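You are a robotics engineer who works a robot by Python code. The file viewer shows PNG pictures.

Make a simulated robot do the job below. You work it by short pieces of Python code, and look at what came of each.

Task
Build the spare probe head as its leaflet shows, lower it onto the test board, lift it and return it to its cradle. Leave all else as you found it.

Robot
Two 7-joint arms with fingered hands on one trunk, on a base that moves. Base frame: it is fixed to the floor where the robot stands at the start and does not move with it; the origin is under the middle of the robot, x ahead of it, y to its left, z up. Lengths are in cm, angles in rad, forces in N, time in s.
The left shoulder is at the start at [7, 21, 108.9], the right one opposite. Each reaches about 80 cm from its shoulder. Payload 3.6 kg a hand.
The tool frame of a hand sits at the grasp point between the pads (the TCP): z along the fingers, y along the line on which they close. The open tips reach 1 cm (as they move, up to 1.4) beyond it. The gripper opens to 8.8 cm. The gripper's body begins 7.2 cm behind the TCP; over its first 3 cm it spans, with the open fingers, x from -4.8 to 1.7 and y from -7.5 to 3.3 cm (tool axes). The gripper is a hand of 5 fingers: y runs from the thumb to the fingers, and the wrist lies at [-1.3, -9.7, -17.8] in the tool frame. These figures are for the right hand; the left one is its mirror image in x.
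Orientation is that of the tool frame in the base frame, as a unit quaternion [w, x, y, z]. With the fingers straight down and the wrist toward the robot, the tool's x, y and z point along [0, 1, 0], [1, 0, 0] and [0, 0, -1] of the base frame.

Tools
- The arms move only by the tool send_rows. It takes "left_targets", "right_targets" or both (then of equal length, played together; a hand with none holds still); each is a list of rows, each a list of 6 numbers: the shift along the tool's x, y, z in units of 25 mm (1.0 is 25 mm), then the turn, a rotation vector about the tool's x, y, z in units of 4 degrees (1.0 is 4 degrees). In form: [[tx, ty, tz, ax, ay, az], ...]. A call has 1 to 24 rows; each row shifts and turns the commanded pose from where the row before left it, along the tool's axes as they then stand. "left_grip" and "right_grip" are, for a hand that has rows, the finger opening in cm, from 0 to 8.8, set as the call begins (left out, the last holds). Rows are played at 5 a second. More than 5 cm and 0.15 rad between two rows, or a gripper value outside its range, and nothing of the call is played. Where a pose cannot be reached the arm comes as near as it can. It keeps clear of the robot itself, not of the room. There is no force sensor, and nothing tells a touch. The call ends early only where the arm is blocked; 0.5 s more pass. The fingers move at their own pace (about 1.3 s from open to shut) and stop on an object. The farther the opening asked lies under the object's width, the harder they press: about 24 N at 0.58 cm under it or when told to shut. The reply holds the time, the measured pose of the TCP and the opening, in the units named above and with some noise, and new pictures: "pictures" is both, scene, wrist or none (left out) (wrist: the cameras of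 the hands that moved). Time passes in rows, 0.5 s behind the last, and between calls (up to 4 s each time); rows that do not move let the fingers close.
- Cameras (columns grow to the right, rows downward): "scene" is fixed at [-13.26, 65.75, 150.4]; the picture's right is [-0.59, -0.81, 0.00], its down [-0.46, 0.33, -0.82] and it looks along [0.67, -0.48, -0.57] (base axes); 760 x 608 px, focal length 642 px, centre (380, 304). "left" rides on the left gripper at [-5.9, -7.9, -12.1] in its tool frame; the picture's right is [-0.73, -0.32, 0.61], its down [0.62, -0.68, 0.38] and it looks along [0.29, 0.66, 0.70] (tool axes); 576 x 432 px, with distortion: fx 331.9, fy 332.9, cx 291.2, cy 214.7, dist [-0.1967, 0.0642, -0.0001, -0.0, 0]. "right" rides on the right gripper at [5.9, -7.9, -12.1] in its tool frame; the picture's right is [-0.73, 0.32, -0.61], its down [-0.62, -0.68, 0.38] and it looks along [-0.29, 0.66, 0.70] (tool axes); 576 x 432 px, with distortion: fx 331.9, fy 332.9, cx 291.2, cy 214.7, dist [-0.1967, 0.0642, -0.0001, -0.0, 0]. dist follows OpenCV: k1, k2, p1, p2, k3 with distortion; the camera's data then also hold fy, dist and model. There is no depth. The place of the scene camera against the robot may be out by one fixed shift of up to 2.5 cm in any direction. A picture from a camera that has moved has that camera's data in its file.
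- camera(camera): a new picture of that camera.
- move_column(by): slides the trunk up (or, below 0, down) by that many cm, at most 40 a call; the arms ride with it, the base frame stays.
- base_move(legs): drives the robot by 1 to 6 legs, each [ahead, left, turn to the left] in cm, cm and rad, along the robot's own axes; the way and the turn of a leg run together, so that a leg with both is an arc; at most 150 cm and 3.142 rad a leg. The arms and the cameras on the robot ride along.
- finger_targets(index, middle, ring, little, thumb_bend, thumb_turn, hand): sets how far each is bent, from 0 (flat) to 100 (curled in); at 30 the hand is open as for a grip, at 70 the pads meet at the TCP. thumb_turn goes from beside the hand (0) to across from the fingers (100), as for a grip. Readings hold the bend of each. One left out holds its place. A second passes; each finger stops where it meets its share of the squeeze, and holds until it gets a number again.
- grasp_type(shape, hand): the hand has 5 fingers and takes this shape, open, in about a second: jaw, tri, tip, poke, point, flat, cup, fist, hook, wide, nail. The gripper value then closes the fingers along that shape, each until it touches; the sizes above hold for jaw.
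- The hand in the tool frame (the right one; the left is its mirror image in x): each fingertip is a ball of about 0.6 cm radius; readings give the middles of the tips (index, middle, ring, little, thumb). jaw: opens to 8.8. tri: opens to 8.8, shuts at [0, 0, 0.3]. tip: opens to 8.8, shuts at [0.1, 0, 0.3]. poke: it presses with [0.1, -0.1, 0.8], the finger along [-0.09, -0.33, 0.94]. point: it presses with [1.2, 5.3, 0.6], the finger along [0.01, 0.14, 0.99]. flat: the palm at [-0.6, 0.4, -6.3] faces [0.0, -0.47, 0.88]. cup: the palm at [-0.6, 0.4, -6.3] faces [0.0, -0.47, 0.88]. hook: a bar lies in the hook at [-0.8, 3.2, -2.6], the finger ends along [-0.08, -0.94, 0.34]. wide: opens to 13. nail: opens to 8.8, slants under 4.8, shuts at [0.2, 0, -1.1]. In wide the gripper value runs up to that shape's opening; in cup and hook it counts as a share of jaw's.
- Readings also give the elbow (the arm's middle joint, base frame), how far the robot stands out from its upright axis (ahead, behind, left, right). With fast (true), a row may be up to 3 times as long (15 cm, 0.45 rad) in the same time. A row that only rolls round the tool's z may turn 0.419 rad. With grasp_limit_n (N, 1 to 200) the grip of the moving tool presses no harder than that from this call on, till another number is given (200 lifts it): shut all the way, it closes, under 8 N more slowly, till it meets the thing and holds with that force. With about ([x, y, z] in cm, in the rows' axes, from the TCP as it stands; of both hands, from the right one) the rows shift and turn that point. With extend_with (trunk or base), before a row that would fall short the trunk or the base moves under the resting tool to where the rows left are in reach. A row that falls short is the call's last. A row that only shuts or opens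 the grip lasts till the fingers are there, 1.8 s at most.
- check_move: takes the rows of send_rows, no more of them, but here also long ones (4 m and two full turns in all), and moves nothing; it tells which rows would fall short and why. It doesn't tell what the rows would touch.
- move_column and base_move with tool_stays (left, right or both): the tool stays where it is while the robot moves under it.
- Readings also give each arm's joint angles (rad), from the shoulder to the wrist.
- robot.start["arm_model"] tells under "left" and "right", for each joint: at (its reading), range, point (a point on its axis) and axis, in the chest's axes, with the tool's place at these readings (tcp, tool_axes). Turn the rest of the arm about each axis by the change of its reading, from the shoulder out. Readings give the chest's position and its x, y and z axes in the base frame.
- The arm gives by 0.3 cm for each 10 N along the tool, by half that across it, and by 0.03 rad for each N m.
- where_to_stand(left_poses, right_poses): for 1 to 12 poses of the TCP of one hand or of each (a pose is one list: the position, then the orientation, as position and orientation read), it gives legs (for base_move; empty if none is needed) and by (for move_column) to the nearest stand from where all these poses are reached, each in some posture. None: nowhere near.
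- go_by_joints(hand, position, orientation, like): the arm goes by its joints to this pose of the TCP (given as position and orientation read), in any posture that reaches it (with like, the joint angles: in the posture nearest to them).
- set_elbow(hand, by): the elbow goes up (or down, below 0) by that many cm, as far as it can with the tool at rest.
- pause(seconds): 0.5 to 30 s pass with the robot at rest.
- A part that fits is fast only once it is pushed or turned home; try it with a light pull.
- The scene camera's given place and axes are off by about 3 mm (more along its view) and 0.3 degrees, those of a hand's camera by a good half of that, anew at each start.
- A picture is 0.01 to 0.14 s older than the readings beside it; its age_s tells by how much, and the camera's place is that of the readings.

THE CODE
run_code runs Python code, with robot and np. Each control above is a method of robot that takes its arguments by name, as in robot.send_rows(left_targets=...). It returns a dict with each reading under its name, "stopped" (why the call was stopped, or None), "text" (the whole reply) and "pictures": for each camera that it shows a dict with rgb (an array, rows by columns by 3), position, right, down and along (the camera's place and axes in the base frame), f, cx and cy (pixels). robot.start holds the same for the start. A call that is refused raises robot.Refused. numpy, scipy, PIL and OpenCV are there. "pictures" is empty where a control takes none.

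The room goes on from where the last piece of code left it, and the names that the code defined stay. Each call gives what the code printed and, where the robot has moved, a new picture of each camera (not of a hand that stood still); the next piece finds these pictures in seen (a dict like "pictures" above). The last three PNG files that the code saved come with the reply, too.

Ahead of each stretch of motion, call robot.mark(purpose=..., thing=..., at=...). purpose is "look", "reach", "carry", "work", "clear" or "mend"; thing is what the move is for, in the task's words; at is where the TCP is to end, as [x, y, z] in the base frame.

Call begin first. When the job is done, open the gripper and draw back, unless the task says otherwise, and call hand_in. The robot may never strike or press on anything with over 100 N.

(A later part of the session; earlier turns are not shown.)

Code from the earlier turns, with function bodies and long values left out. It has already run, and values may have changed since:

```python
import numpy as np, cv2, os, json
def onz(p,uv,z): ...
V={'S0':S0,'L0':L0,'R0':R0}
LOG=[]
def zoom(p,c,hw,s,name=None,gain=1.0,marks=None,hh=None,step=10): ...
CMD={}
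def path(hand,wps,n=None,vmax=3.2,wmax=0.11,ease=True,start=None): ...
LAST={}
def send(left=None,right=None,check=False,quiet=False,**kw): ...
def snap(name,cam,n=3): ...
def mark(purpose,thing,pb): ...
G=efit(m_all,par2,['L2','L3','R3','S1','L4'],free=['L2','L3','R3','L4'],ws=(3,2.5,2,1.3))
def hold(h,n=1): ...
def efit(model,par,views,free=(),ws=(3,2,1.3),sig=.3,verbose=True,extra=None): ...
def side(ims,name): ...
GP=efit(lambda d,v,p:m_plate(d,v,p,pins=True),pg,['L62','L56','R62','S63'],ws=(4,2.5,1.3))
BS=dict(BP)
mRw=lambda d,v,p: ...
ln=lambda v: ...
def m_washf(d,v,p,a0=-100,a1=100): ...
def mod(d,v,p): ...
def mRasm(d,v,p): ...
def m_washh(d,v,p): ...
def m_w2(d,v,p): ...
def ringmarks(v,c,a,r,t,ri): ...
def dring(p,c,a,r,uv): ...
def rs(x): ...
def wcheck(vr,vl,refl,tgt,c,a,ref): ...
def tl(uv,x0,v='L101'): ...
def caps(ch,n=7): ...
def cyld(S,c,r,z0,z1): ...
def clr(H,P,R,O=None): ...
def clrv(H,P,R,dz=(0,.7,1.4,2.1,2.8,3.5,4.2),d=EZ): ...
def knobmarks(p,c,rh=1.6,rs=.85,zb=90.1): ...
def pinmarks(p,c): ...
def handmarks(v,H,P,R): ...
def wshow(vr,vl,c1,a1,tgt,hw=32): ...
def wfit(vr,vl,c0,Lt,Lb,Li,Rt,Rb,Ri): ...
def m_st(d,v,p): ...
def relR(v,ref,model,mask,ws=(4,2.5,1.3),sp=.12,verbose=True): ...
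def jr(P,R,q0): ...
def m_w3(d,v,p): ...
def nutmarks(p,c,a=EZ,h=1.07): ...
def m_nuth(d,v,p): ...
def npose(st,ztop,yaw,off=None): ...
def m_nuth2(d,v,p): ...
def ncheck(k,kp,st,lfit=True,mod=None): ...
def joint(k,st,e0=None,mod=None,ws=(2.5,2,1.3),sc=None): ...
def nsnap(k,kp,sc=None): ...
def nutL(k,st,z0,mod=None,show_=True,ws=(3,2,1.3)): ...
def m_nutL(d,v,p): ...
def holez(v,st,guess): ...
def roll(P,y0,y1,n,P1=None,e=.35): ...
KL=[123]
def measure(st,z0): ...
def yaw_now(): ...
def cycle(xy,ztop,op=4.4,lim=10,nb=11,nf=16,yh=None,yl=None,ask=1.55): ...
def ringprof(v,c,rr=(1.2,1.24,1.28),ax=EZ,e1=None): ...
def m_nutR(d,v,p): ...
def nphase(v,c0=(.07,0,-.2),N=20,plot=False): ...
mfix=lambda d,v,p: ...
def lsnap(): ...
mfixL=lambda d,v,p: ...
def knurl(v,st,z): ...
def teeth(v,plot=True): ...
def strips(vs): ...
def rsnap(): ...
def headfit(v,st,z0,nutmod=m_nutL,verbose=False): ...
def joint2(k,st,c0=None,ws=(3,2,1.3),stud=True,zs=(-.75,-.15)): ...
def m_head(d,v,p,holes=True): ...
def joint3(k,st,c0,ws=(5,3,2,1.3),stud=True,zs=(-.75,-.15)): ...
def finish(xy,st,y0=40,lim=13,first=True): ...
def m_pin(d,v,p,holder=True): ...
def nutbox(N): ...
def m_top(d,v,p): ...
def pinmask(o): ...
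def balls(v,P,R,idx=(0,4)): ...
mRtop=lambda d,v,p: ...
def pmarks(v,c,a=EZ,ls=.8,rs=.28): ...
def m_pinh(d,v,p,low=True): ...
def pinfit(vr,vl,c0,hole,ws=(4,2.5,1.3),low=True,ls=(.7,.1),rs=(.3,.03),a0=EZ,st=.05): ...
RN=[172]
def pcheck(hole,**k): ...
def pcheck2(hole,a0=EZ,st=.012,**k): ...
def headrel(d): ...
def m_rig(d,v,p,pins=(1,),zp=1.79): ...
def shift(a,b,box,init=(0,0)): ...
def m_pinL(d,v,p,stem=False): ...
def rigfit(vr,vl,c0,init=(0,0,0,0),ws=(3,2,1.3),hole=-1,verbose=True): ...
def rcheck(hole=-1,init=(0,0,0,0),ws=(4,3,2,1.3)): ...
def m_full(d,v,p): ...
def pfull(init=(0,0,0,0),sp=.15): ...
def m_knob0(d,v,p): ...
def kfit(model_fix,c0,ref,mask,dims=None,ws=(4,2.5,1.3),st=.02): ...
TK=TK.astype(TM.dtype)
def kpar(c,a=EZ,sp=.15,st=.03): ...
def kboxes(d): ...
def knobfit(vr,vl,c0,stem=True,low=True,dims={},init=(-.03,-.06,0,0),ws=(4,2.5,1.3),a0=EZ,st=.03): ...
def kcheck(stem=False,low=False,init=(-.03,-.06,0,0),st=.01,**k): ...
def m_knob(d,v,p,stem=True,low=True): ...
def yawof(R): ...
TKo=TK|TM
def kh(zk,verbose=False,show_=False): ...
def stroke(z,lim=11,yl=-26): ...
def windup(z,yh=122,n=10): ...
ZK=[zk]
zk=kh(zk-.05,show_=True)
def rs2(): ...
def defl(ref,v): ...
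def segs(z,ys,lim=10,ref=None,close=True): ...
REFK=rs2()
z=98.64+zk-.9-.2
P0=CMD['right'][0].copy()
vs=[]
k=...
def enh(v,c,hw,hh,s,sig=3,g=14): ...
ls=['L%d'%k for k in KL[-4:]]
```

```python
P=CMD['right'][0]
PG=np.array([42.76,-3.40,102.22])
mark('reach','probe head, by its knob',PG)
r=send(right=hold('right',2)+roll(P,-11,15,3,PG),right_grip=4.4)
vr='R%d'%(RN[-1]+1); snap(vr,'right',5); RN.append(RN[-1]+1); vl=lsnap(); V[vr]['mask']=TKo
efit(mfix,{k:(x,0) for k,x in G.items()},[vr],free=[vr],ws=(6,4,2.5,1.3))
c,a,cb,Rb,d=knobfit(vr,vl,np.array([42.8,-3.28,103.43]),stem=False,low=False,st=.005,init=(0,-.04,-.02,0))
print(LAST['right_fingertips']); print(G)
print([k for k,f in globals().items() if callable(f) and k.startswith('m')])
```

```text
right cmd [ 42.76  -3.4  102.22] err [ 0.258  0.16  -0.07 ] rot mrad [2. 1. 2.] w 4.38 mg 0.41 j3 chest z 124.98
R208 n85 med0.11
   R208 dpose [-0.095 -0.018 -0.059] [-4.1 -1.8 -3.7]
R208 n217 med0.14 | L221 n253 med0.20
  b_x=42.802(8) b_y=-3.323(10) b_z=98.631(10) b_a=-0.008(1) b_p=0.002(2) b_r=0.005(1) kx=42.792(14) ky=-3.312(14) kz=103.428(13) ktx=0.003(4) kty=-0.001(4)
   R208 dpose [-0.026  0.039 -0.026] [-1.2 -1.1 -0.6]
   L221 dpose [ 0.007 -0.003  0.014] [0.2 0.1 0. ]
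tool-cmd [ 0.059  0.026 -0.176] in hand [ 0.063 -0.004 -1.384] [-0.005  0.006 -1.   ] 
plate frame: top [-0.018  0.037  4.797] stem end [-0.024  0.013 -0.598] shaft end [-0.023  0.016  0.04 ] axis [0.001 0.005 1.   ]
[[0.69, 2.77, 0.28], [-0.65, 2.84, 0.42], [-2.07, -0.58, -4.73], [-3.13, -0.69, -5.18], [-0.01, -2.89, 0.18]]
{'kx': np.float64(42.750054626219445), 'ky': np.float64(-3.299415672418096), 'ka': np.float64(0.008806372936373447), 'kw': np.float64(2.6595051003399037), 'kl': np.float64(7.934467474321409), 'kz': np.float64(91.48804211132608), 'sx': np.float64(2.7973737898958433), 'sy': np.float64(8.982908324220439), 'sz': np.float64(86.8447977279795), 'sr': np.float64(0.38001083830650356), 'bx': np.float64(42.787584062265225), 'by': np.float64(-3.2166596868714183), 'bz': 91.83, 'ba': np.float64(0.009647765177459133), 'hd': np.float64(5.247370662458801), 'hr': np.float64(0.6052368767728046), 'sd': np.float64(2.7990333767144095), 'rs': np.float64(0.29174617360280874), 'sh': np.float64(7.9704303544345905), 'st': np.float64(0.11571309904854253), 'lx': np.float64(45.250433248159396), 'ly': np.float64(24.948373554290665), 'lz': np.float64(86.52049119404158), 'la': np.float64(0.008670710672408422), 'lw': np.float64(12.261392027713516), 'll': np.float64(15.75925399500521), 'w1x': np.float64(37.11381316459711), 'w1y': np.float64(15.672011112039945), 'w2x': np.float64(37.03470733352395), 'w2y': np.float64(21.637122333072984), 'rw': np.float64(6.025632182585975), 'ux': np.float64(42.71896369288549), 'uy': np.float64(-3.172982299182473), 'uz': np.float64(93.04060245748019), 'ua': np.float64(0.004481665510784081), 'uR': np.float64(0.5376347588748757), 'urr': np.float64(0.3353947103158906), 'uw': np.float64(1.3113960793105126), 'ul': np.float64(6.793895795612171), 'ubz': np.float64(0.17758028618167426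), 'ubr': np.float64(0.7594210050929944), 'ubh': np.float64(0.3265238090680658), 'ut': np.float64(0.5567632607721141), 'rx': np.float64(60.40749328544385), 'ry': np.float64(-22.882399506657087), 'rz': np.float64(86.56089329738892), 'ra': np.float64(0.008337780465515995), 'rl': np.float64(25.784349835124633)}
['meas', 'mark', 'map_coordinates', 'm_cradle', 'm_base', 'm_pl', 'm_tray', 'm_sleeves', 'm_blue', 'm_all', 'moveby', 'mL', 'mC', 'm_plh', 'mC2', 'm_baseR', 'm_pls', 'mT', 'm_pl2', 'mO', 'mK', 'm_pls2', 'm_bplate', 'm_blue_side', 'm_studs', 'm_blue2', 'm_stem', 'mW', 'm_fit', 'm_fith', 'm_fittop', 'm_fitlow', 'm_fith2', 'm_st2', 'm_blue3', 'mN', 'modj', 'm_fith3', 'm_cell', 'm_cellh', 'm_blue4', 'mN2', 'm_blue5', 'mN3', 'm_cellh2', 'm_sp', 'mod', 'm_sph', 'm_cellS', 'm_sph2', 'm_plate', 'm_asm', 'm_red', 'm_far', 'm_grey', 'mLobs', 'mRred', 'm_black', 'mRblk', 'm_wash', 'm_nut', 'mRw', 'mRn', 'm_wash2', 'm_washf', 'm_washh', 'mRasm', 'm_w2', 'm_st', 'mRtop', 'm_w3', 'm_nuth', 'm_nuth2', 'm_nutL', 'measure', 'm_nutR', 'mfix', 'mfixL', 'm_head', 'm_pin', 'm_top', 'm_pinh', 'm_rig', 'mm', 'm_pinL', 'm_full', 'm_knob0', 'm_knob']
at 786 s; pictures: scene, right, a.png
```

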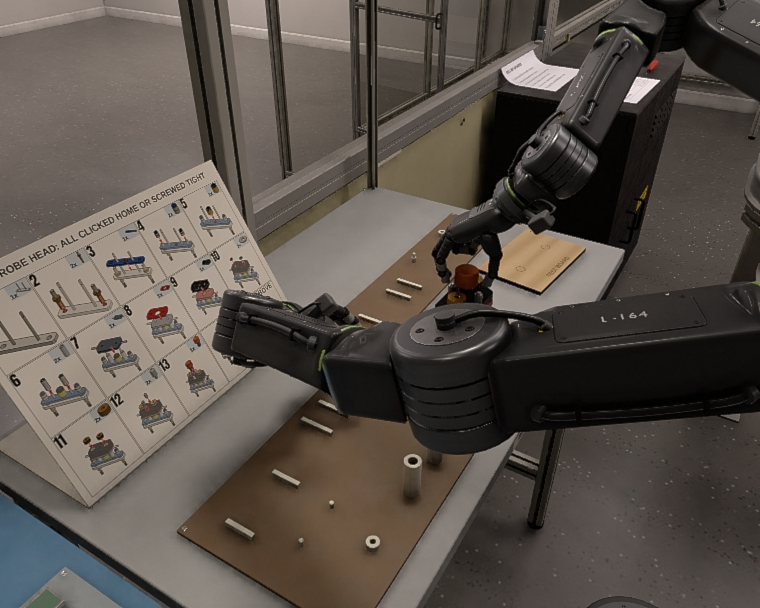

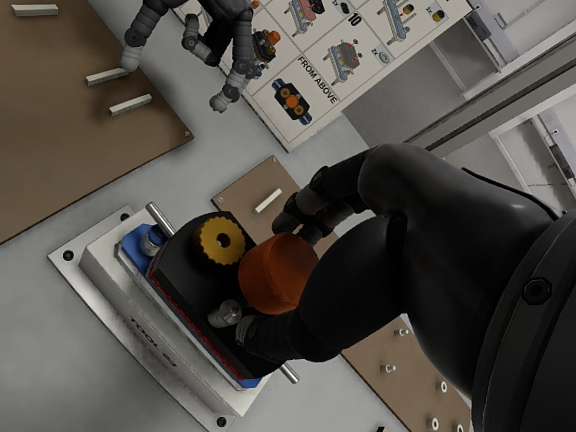

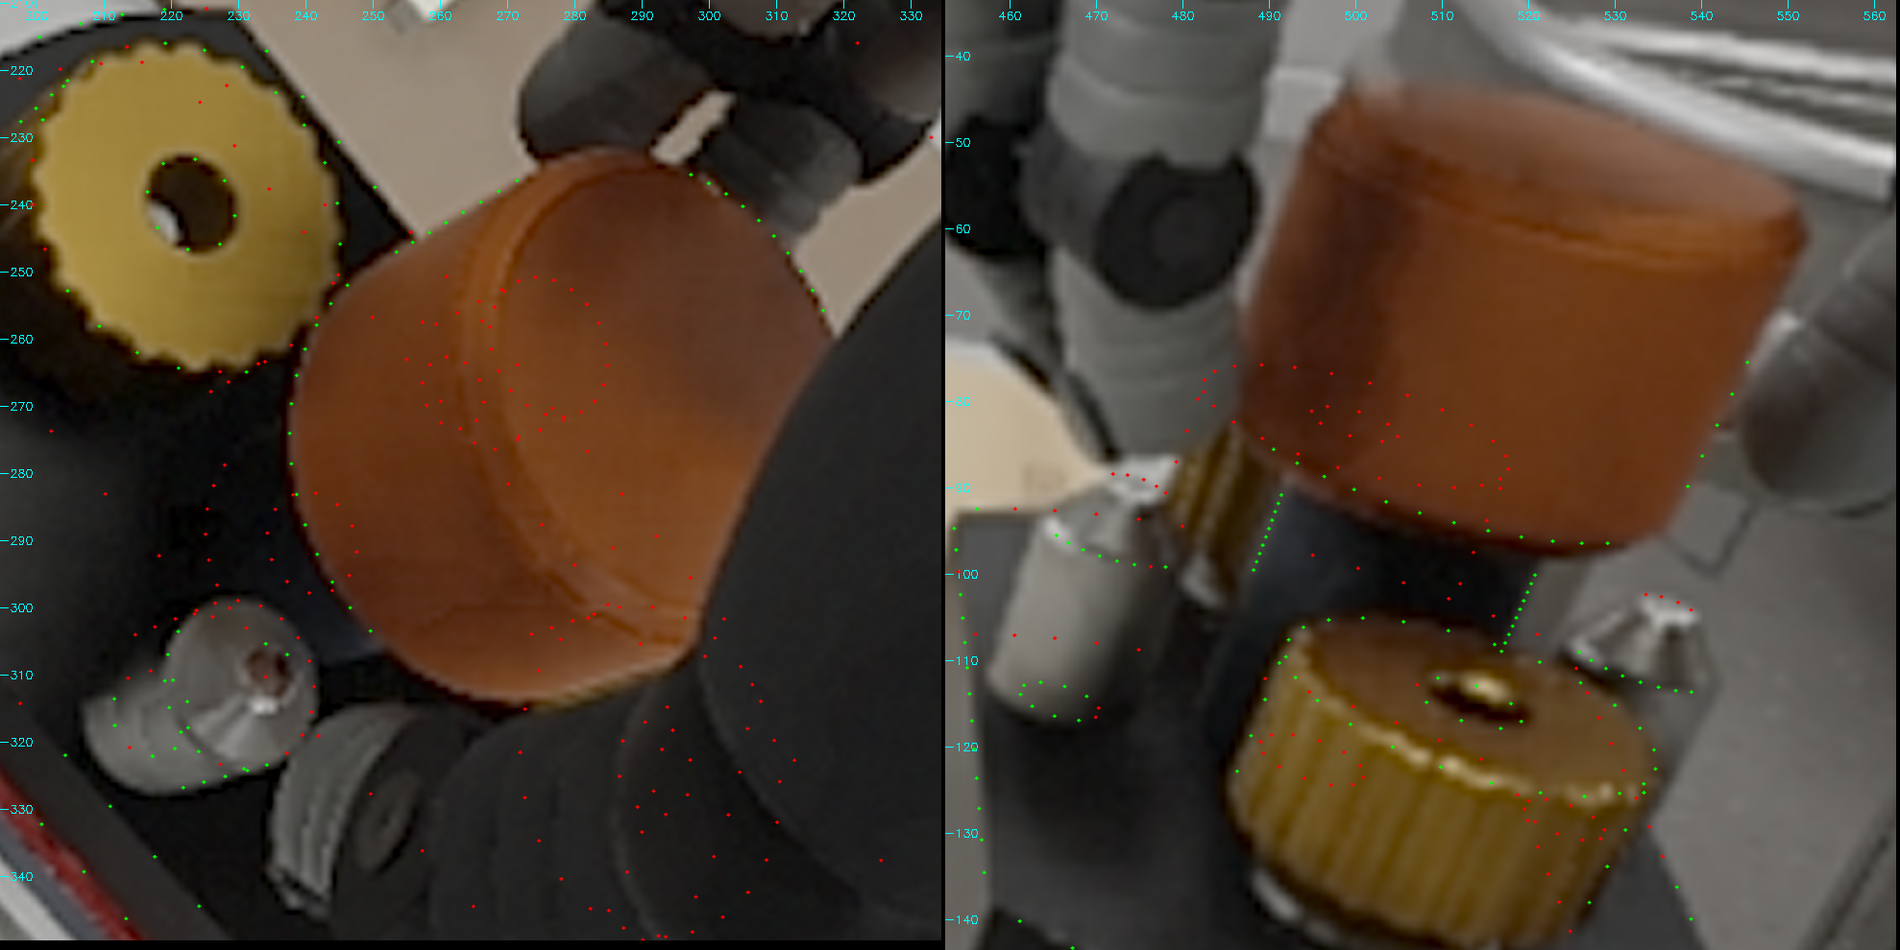

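```python
print(BS); print(GP)
side([zoom(V['R207'],(100,340),90,5,gain=1.5),zoom(V['L221'],(480,200),90,5,gain=1.5)],'a.png')
side([zoom(V['Rk5'],(420,385),55,8,gain=1.2),zoom(V['L221'],(430,95),55,8,gain=1.0)],'b.png')
```

```text
{'x': np.float64(42.82485766399842), 'y': np.float64(-3.2193705168926376), 'z': np.float64(98.67388939055856), 'a': np.float64(-0.002264139380969983), 'p': np.float64(0.002839219625209986), 'r': np.float64(0.0043589845939587275), 'w': np.float64(2.7847794256340066), 'R': np.float64(4.680055565483456), 'e': 0, 't': np.float64(1.2530690012456431), 'rh': np.float64(0.3515487144388783), 'rc': np.float64(0.41733924515101334), 'pd': np.float64(2.0444505763728995), 'rq': np.float64(0.32132271958739134)}
{'x': np.float64(42.690345988219185), 'y': np.float64(-3.2369941361621684), 'z': np.float64(97.11735826271864), 'a': np.float64(0.010827078356622772), 'p': 0, 'r': 0, 'w': np.float64(2.793253764911071), 'R': np.float64(4.679919853649656), 'e': np.float64(0.0006223514570584422), 't': np.float64(0.638991753469858), 'rh': np.float64(0.33249452916968697), 'rp': np.float64(0.12213502457080348), 'Lp': 8}
at 786 s; pictures: a.png, b.png
```

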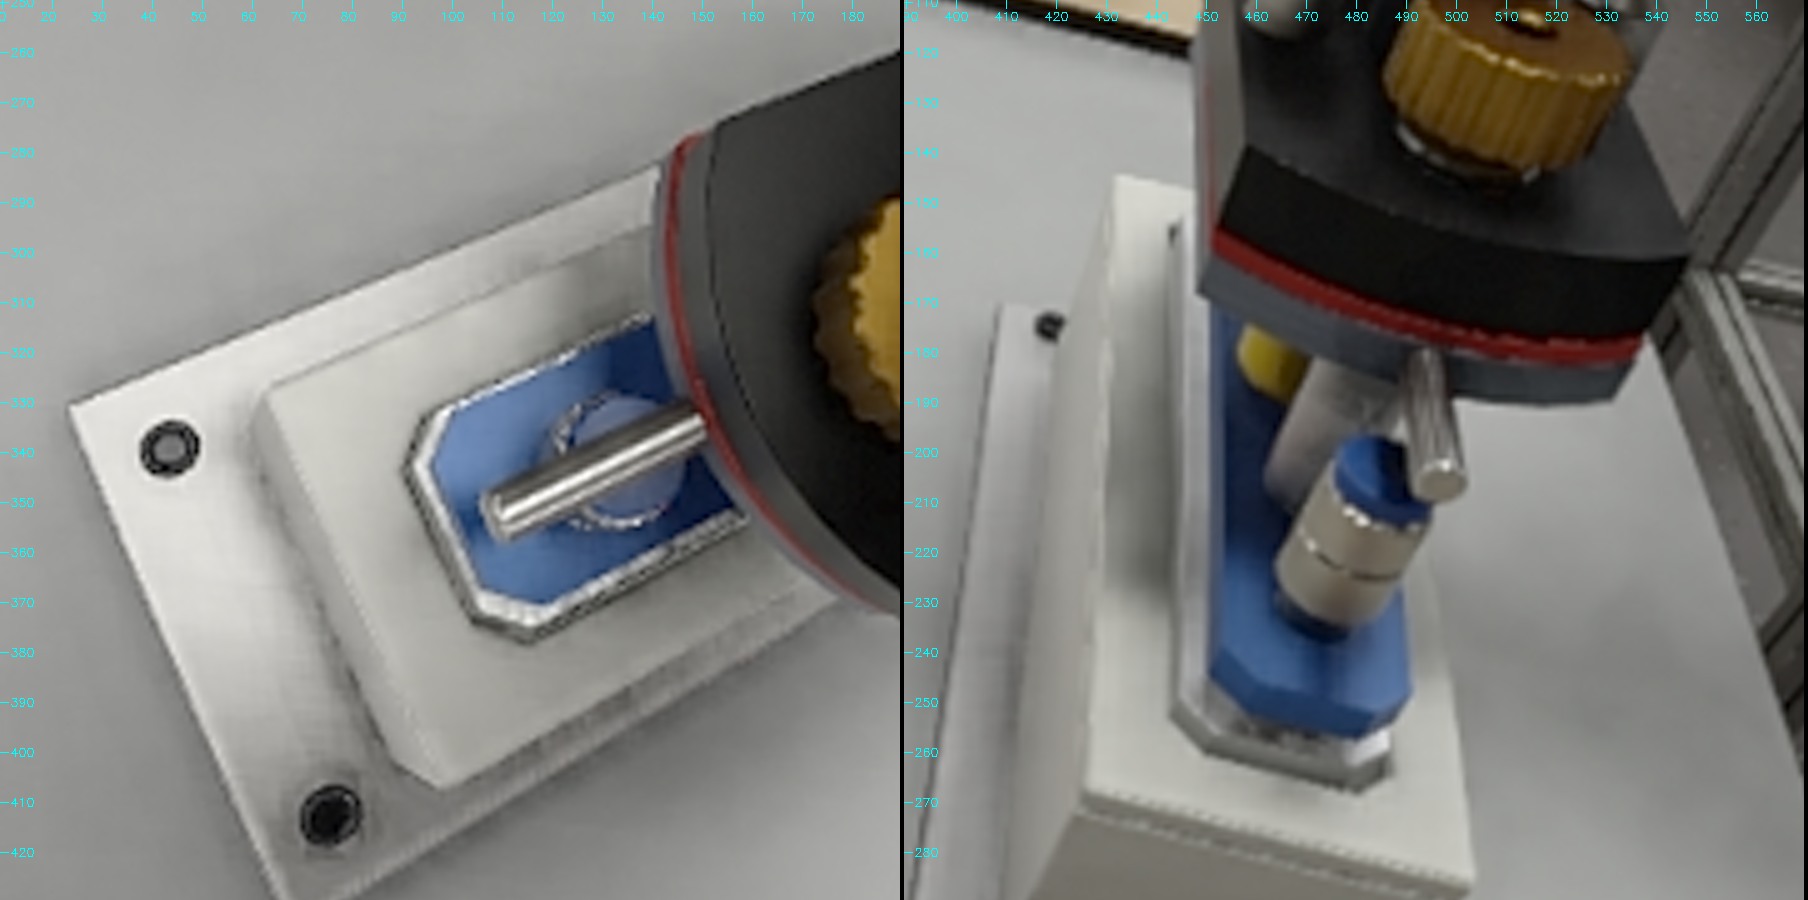

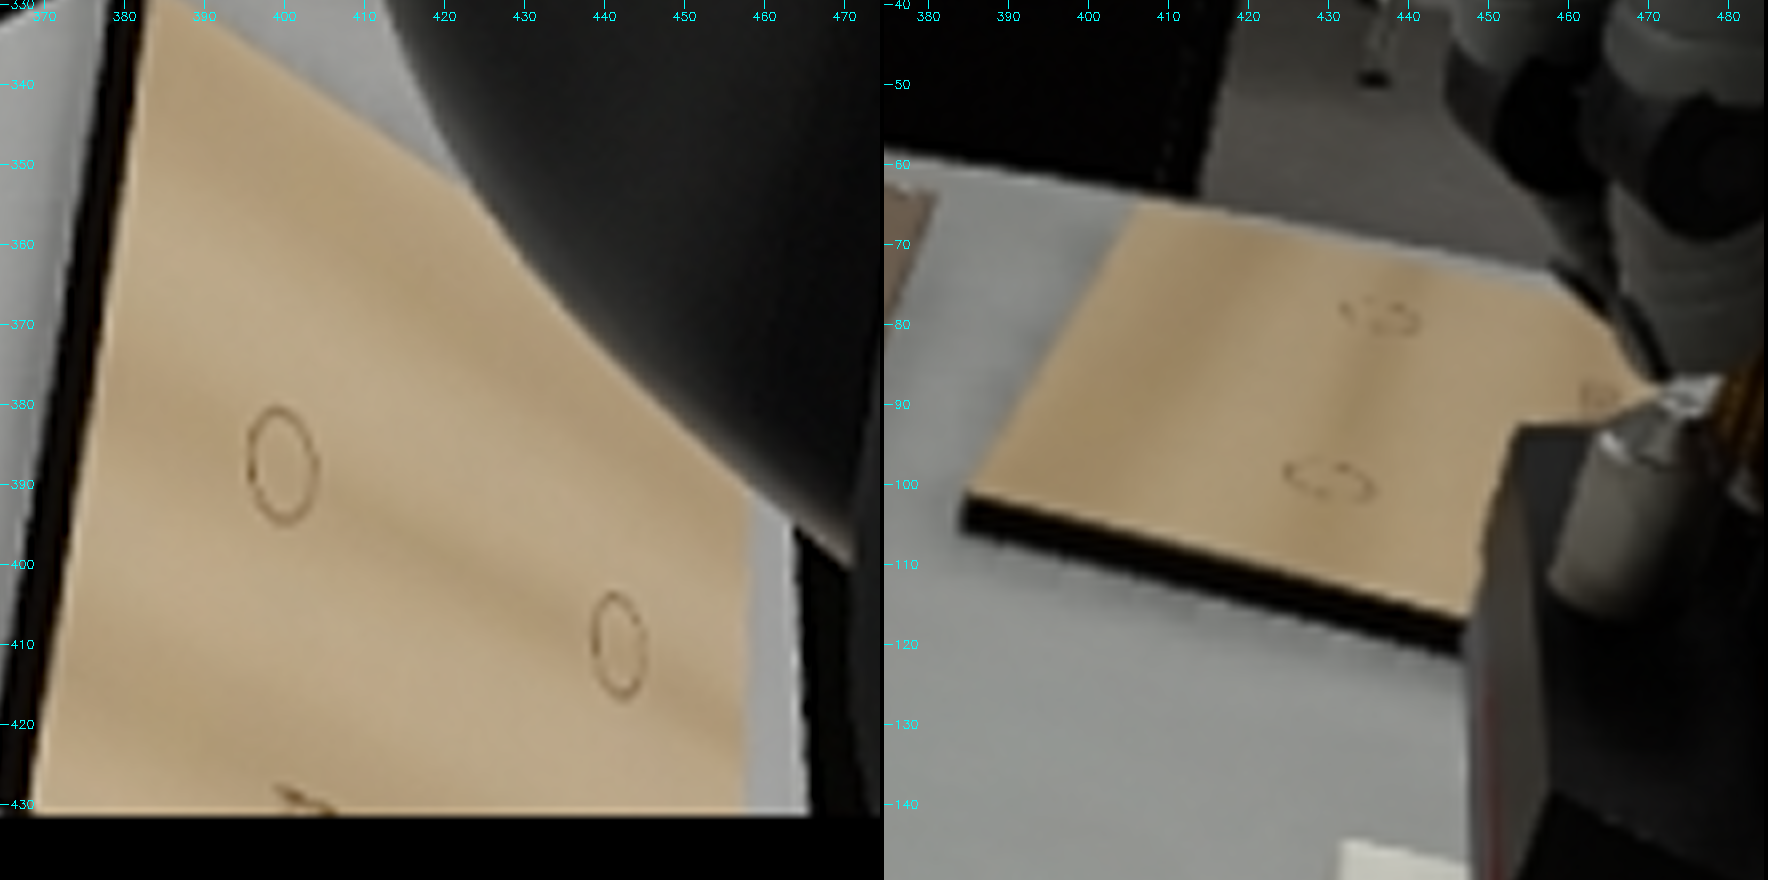

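```python
V['Rk5']['mask']=TK; efit(mfix,{k:(x,0) for k,x in G.items()},['Rk5'],free=['Rk5'],ws=(6,4,2.5,1.3))
p=V['Rk5']; l=V['L221']
for uv in [(399.8,387.7),(442,410)]: print('R',[onz(p,np.array([uv]),z)[0].round(2) for z in (87.,87.3)])
for uv in [(430.3,99.5),(436.5,79)]: print('L',[onz(l,np.array([uv]),z)[0].round(2) for z in (87.,87.3)])
for uv in [(385,101),(406.5,64.5)]: print('Lc',[onz(l,np.array([uv]),z)[0].round(2) for z in (87.,87.3)])
side([zoom(V['SK'],(533,260),60,8,gain=1.1),zoom(V['L195'],(430,95),60,8,gain=1.0)],'a.png')
s=V['SK']
for uv in [(478,270),(524.5,229),(586,243),(541,291)]: print('S',[onz(s,np.array([uv]),z)[0].round(2) for z in (87.,87.3)])
```

```text
Rk5 n77 med0.14
   Rk5 dpose [-0.162 -0.011  0.064] [-3.7 -0.4  2.6]
R [array([ 44.84, -33.94,  87.  ]), array([ 44.74, -33.53,  87.3 ])]
R [array([ 43.78, -44.52,  87.  ]), array([ 43.7 , -43.99,  87.3 ])]
L [array([ 44.83, -33.81,  87.  ]), array([ 44.9 , -33.05,  87.3 ])]
L [array([ 43.79, -44.21,  87.  ]), array([ 43.87, -43.31,  87.3 ])]
Lc [array([ 51.72, -29.7 ,  87.  ]), array([ 51.69, -29.01,  87.3 ])]
Lc [array([ 49.74, -49.49,  87.  ]), array([ 49.74, -48.52,  87.3 ])]
S [array([ 51.31, -29.21,  87.  ]), array([ 51.13, -28.75,  87.3 ])]
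S [array([ 49.87, -49.17,  87.  ]), array([ 49.69, -48.62,  87.3 ])]
S [array([ 37.21, -49.99,  87.  ]), array([ 37.09, -49.43,  87.3 ])]
S [array([ 38.79, -28.55,  87.  ]), array([ 38.67, -28.09,  87.3 ])]
at 786 s; pictures: a.png
```

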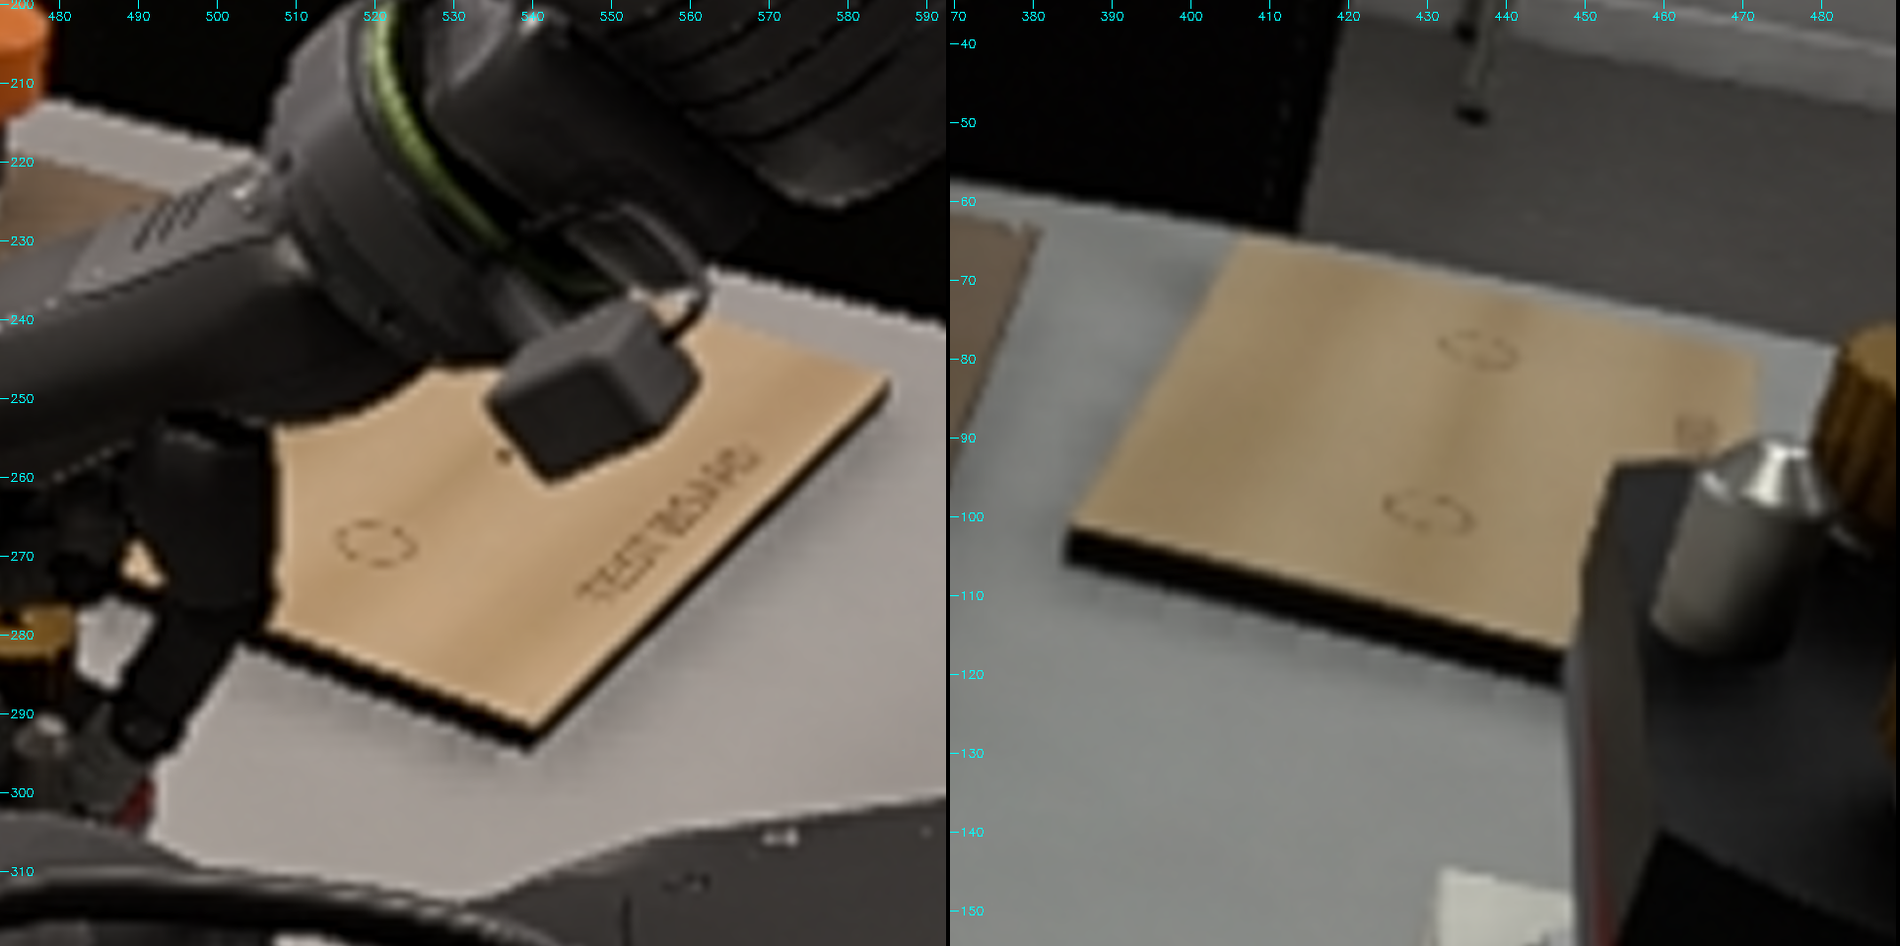

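```python
P,R=CMD['right']
P1=P+R@np.array([.06,0,-.17])
r=send(right=[(P1,R)]*2,right_grip=2.2,grasp_limit_n=16); print(LAST['right_fingertips'])
KO=np.array([.02,0,-1.2])
c,a,cb,Rb,d=kcheck(st=.005,init=(0,-.04,-.02,0)); Z0=(c.copy(),cb.copy(),Rb.copy(),RN[-1],KL[-1])
mark('carry','probe head: out of its cradle to the test board',np.array([44.25,-39.2,102.3]))
r=send(right=path('right',[P1+[0,0,1.0]],n=5))
vr='R%d'%(RN[-1]+1); snap(vr,'right',5); vl=lsnap(); P,R=relR(vr,'R%d'%RN[-1],mfix,TK,ws=(7,4,2.5,1.3),sp=.25,verbose=False); RN.append(RN[-1]+1)
print(LAST['right_fingertips'])
side([zoom(V[vr],(210,310),110,4,gain=1.6),zoom(V[vl],(480,170),125,4,gain=1.5,hh=140)],'b.png')
```

```text
right cmd [ 42.744  -3.342 102.39 ] err [ 0.181  0.086 -0.25 ] rot mrad [0. 0. 2.] w 3.14 mg 0.41 j3 chest z 124.98
[[0.73, 1.9, 0.29], [-0.79, 2.0, 0.27], [-2.07, -0.58, -4.73], [-3.15, -0.68, -5.29], [-0.06, -2.15, 0.18]]
tool-cmd [ 0.065  0.09  -0.239]
R209 n212 med0.15 | L222 n249 med0.17
  b_x=42.789(8) b_y=-3.322(10) b_z=98.617(10) b_a=-0.008(1) b_p=0.001(1) b_r=0.007(1) kx=42.766(14) ky=-3.292(14) kz=103.430(13) ktx=-0.001(4) kty=0.004(4)
   R209 dpose [ 0.024 -0.024  0.009] [0.7 0.8 0.4]
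   L222 dpose [ 0.007 -0.003  0.011] [ 0.1  0.1 -0.1]
tool-cmd [ 0.079  0.078 -0.24 ] in hand [-0.013 -0.061 -1.279] [ 0.003  0.001 -1.   ] 
plate frame: top [-0.029  0.064  4.812] stem end [-0.016  0.006 -0.583] shaft end [-0.017  0.013  0.055] axis [-0.003  0.011  1.   ]
right cmd [ 42.744  -3.342 103.39 ] err [ 0.167  0.081 -0.03 ] rot mrad [2. 1. 2.] w 2.51 mg 0.43 j3 chest z 124.83
tool-cmd [ 0.121 -0.008 -0.048]
[[0.73, 1.9, 0.29], [-0.82, 1.93, 0.28], [-2.12, -0.41, -5.56], [-3.07, -0.59, -5.87], [-0.01, -1.98, 0.2]]
at 789 s; pictures: scene, right, a.png, b.png
```

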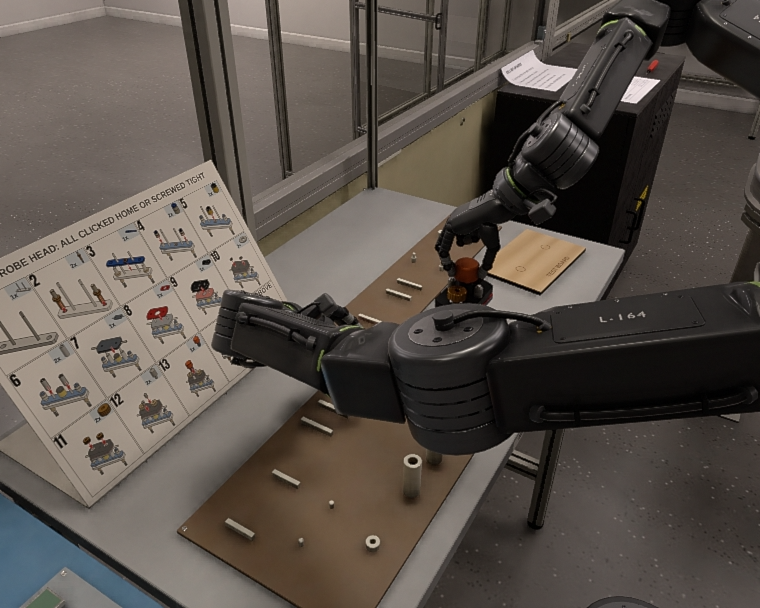

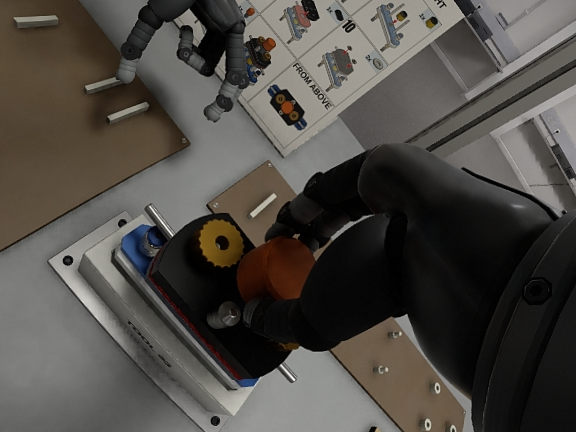

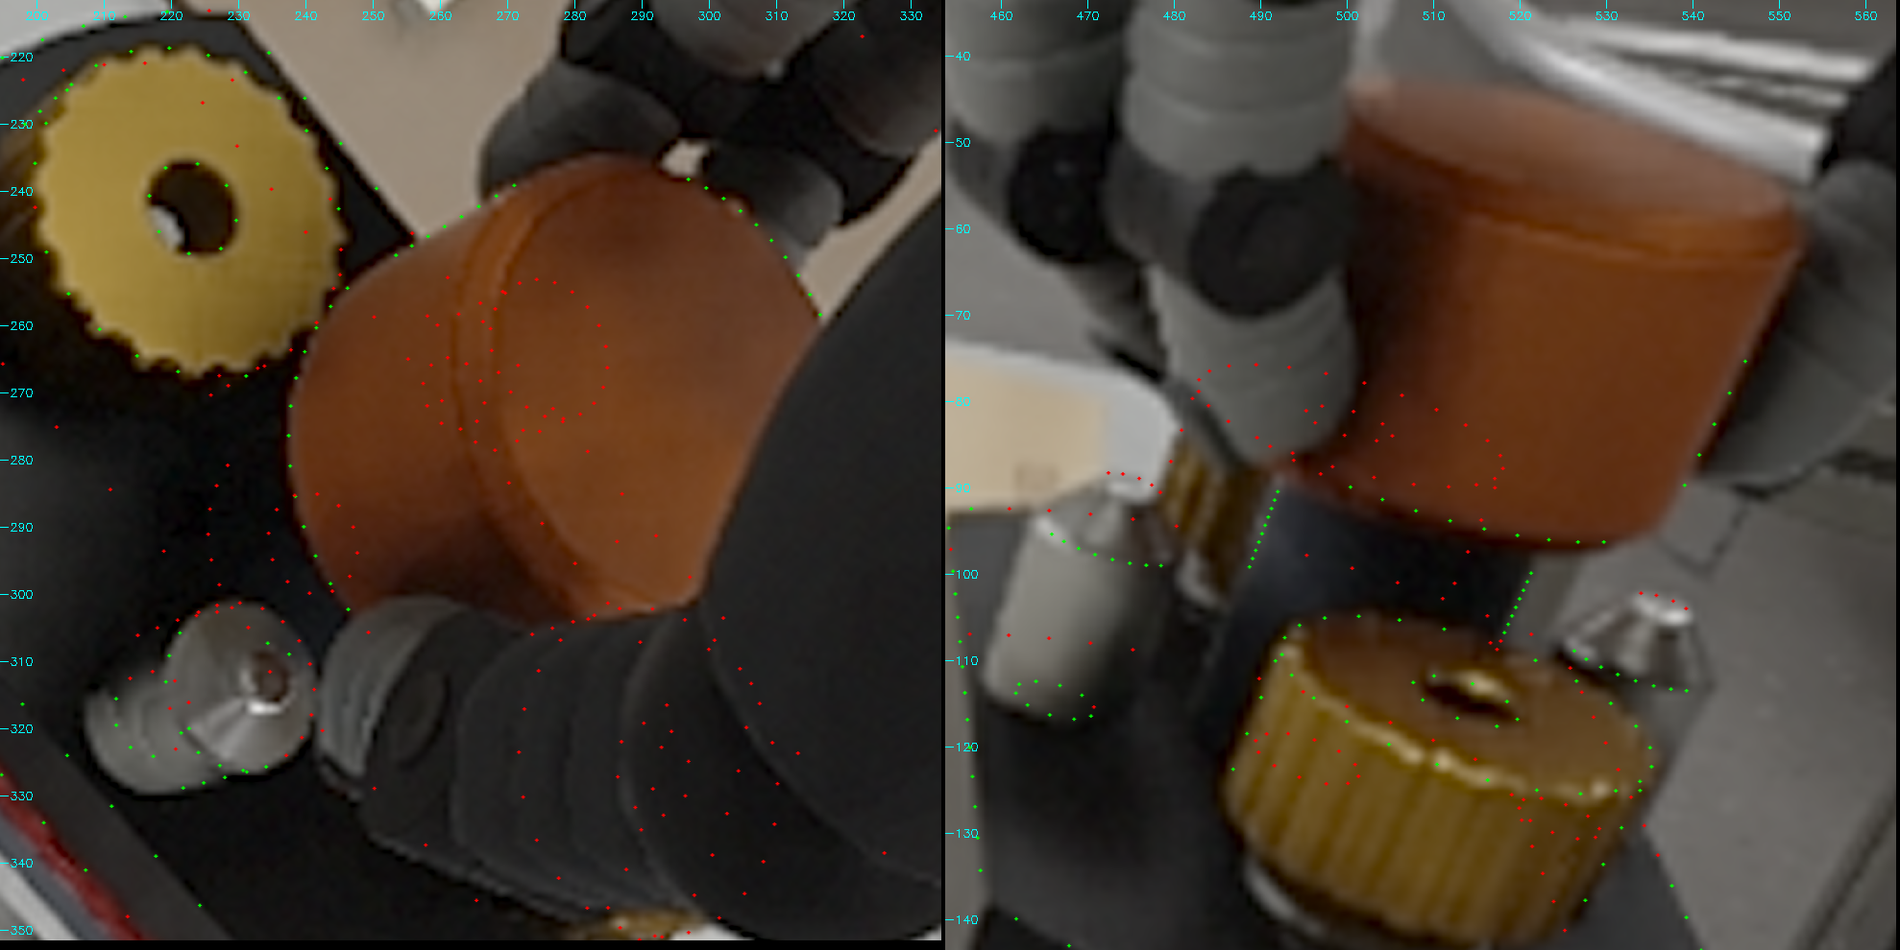

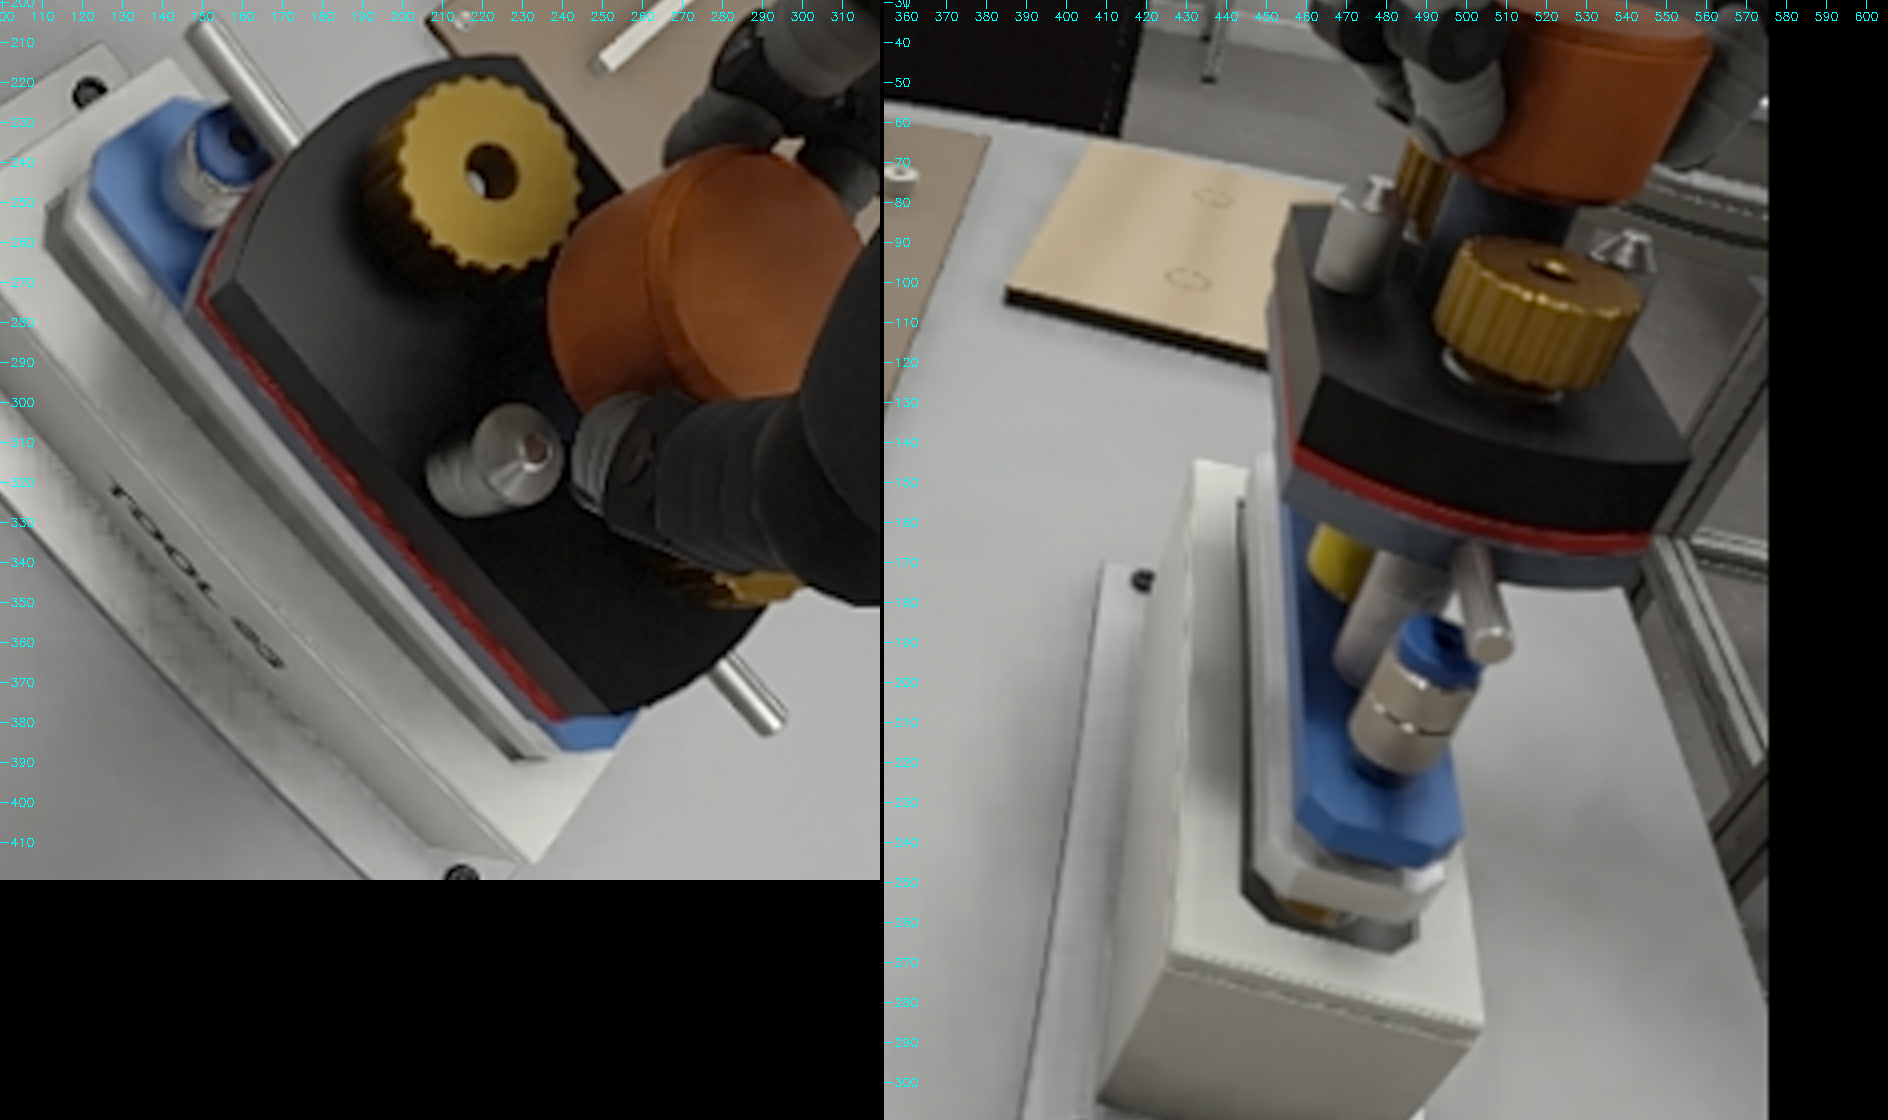

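```python
P,R=CMD['right']
r=send(right=path('right',[P+[0,0,5.8]],n=10))
vr='R%d'%(RN[-1]+1); snap(vr,'right',5); vl=lsnap(); RN.append(RN[-1]+1)
print(LAST['right_fingertips'])
side([zoom(V[vr],(210,310),120,4,gain=1.6),zoom(V[vl],(480,150),100,4,gain=1.5,hh=150)],'b.png')
```

```text
right cmd [ 42.744  -3.342 109.19 ] err [ 0.151 -0.01  -0.2  ] rot mrad [2. 1. 1.] w 2.51 mg 0.43 j6 chest z 124.84
[[0.71, 1.87, 0.35], [-0.77, 2.04, 0.31], [-2.11, -0.33, -5.52], [-3.07, -0.59, -5.87], [-0.01, -2.0, 0.29]]
at 792 s; pictures: scene, right, b.png
```

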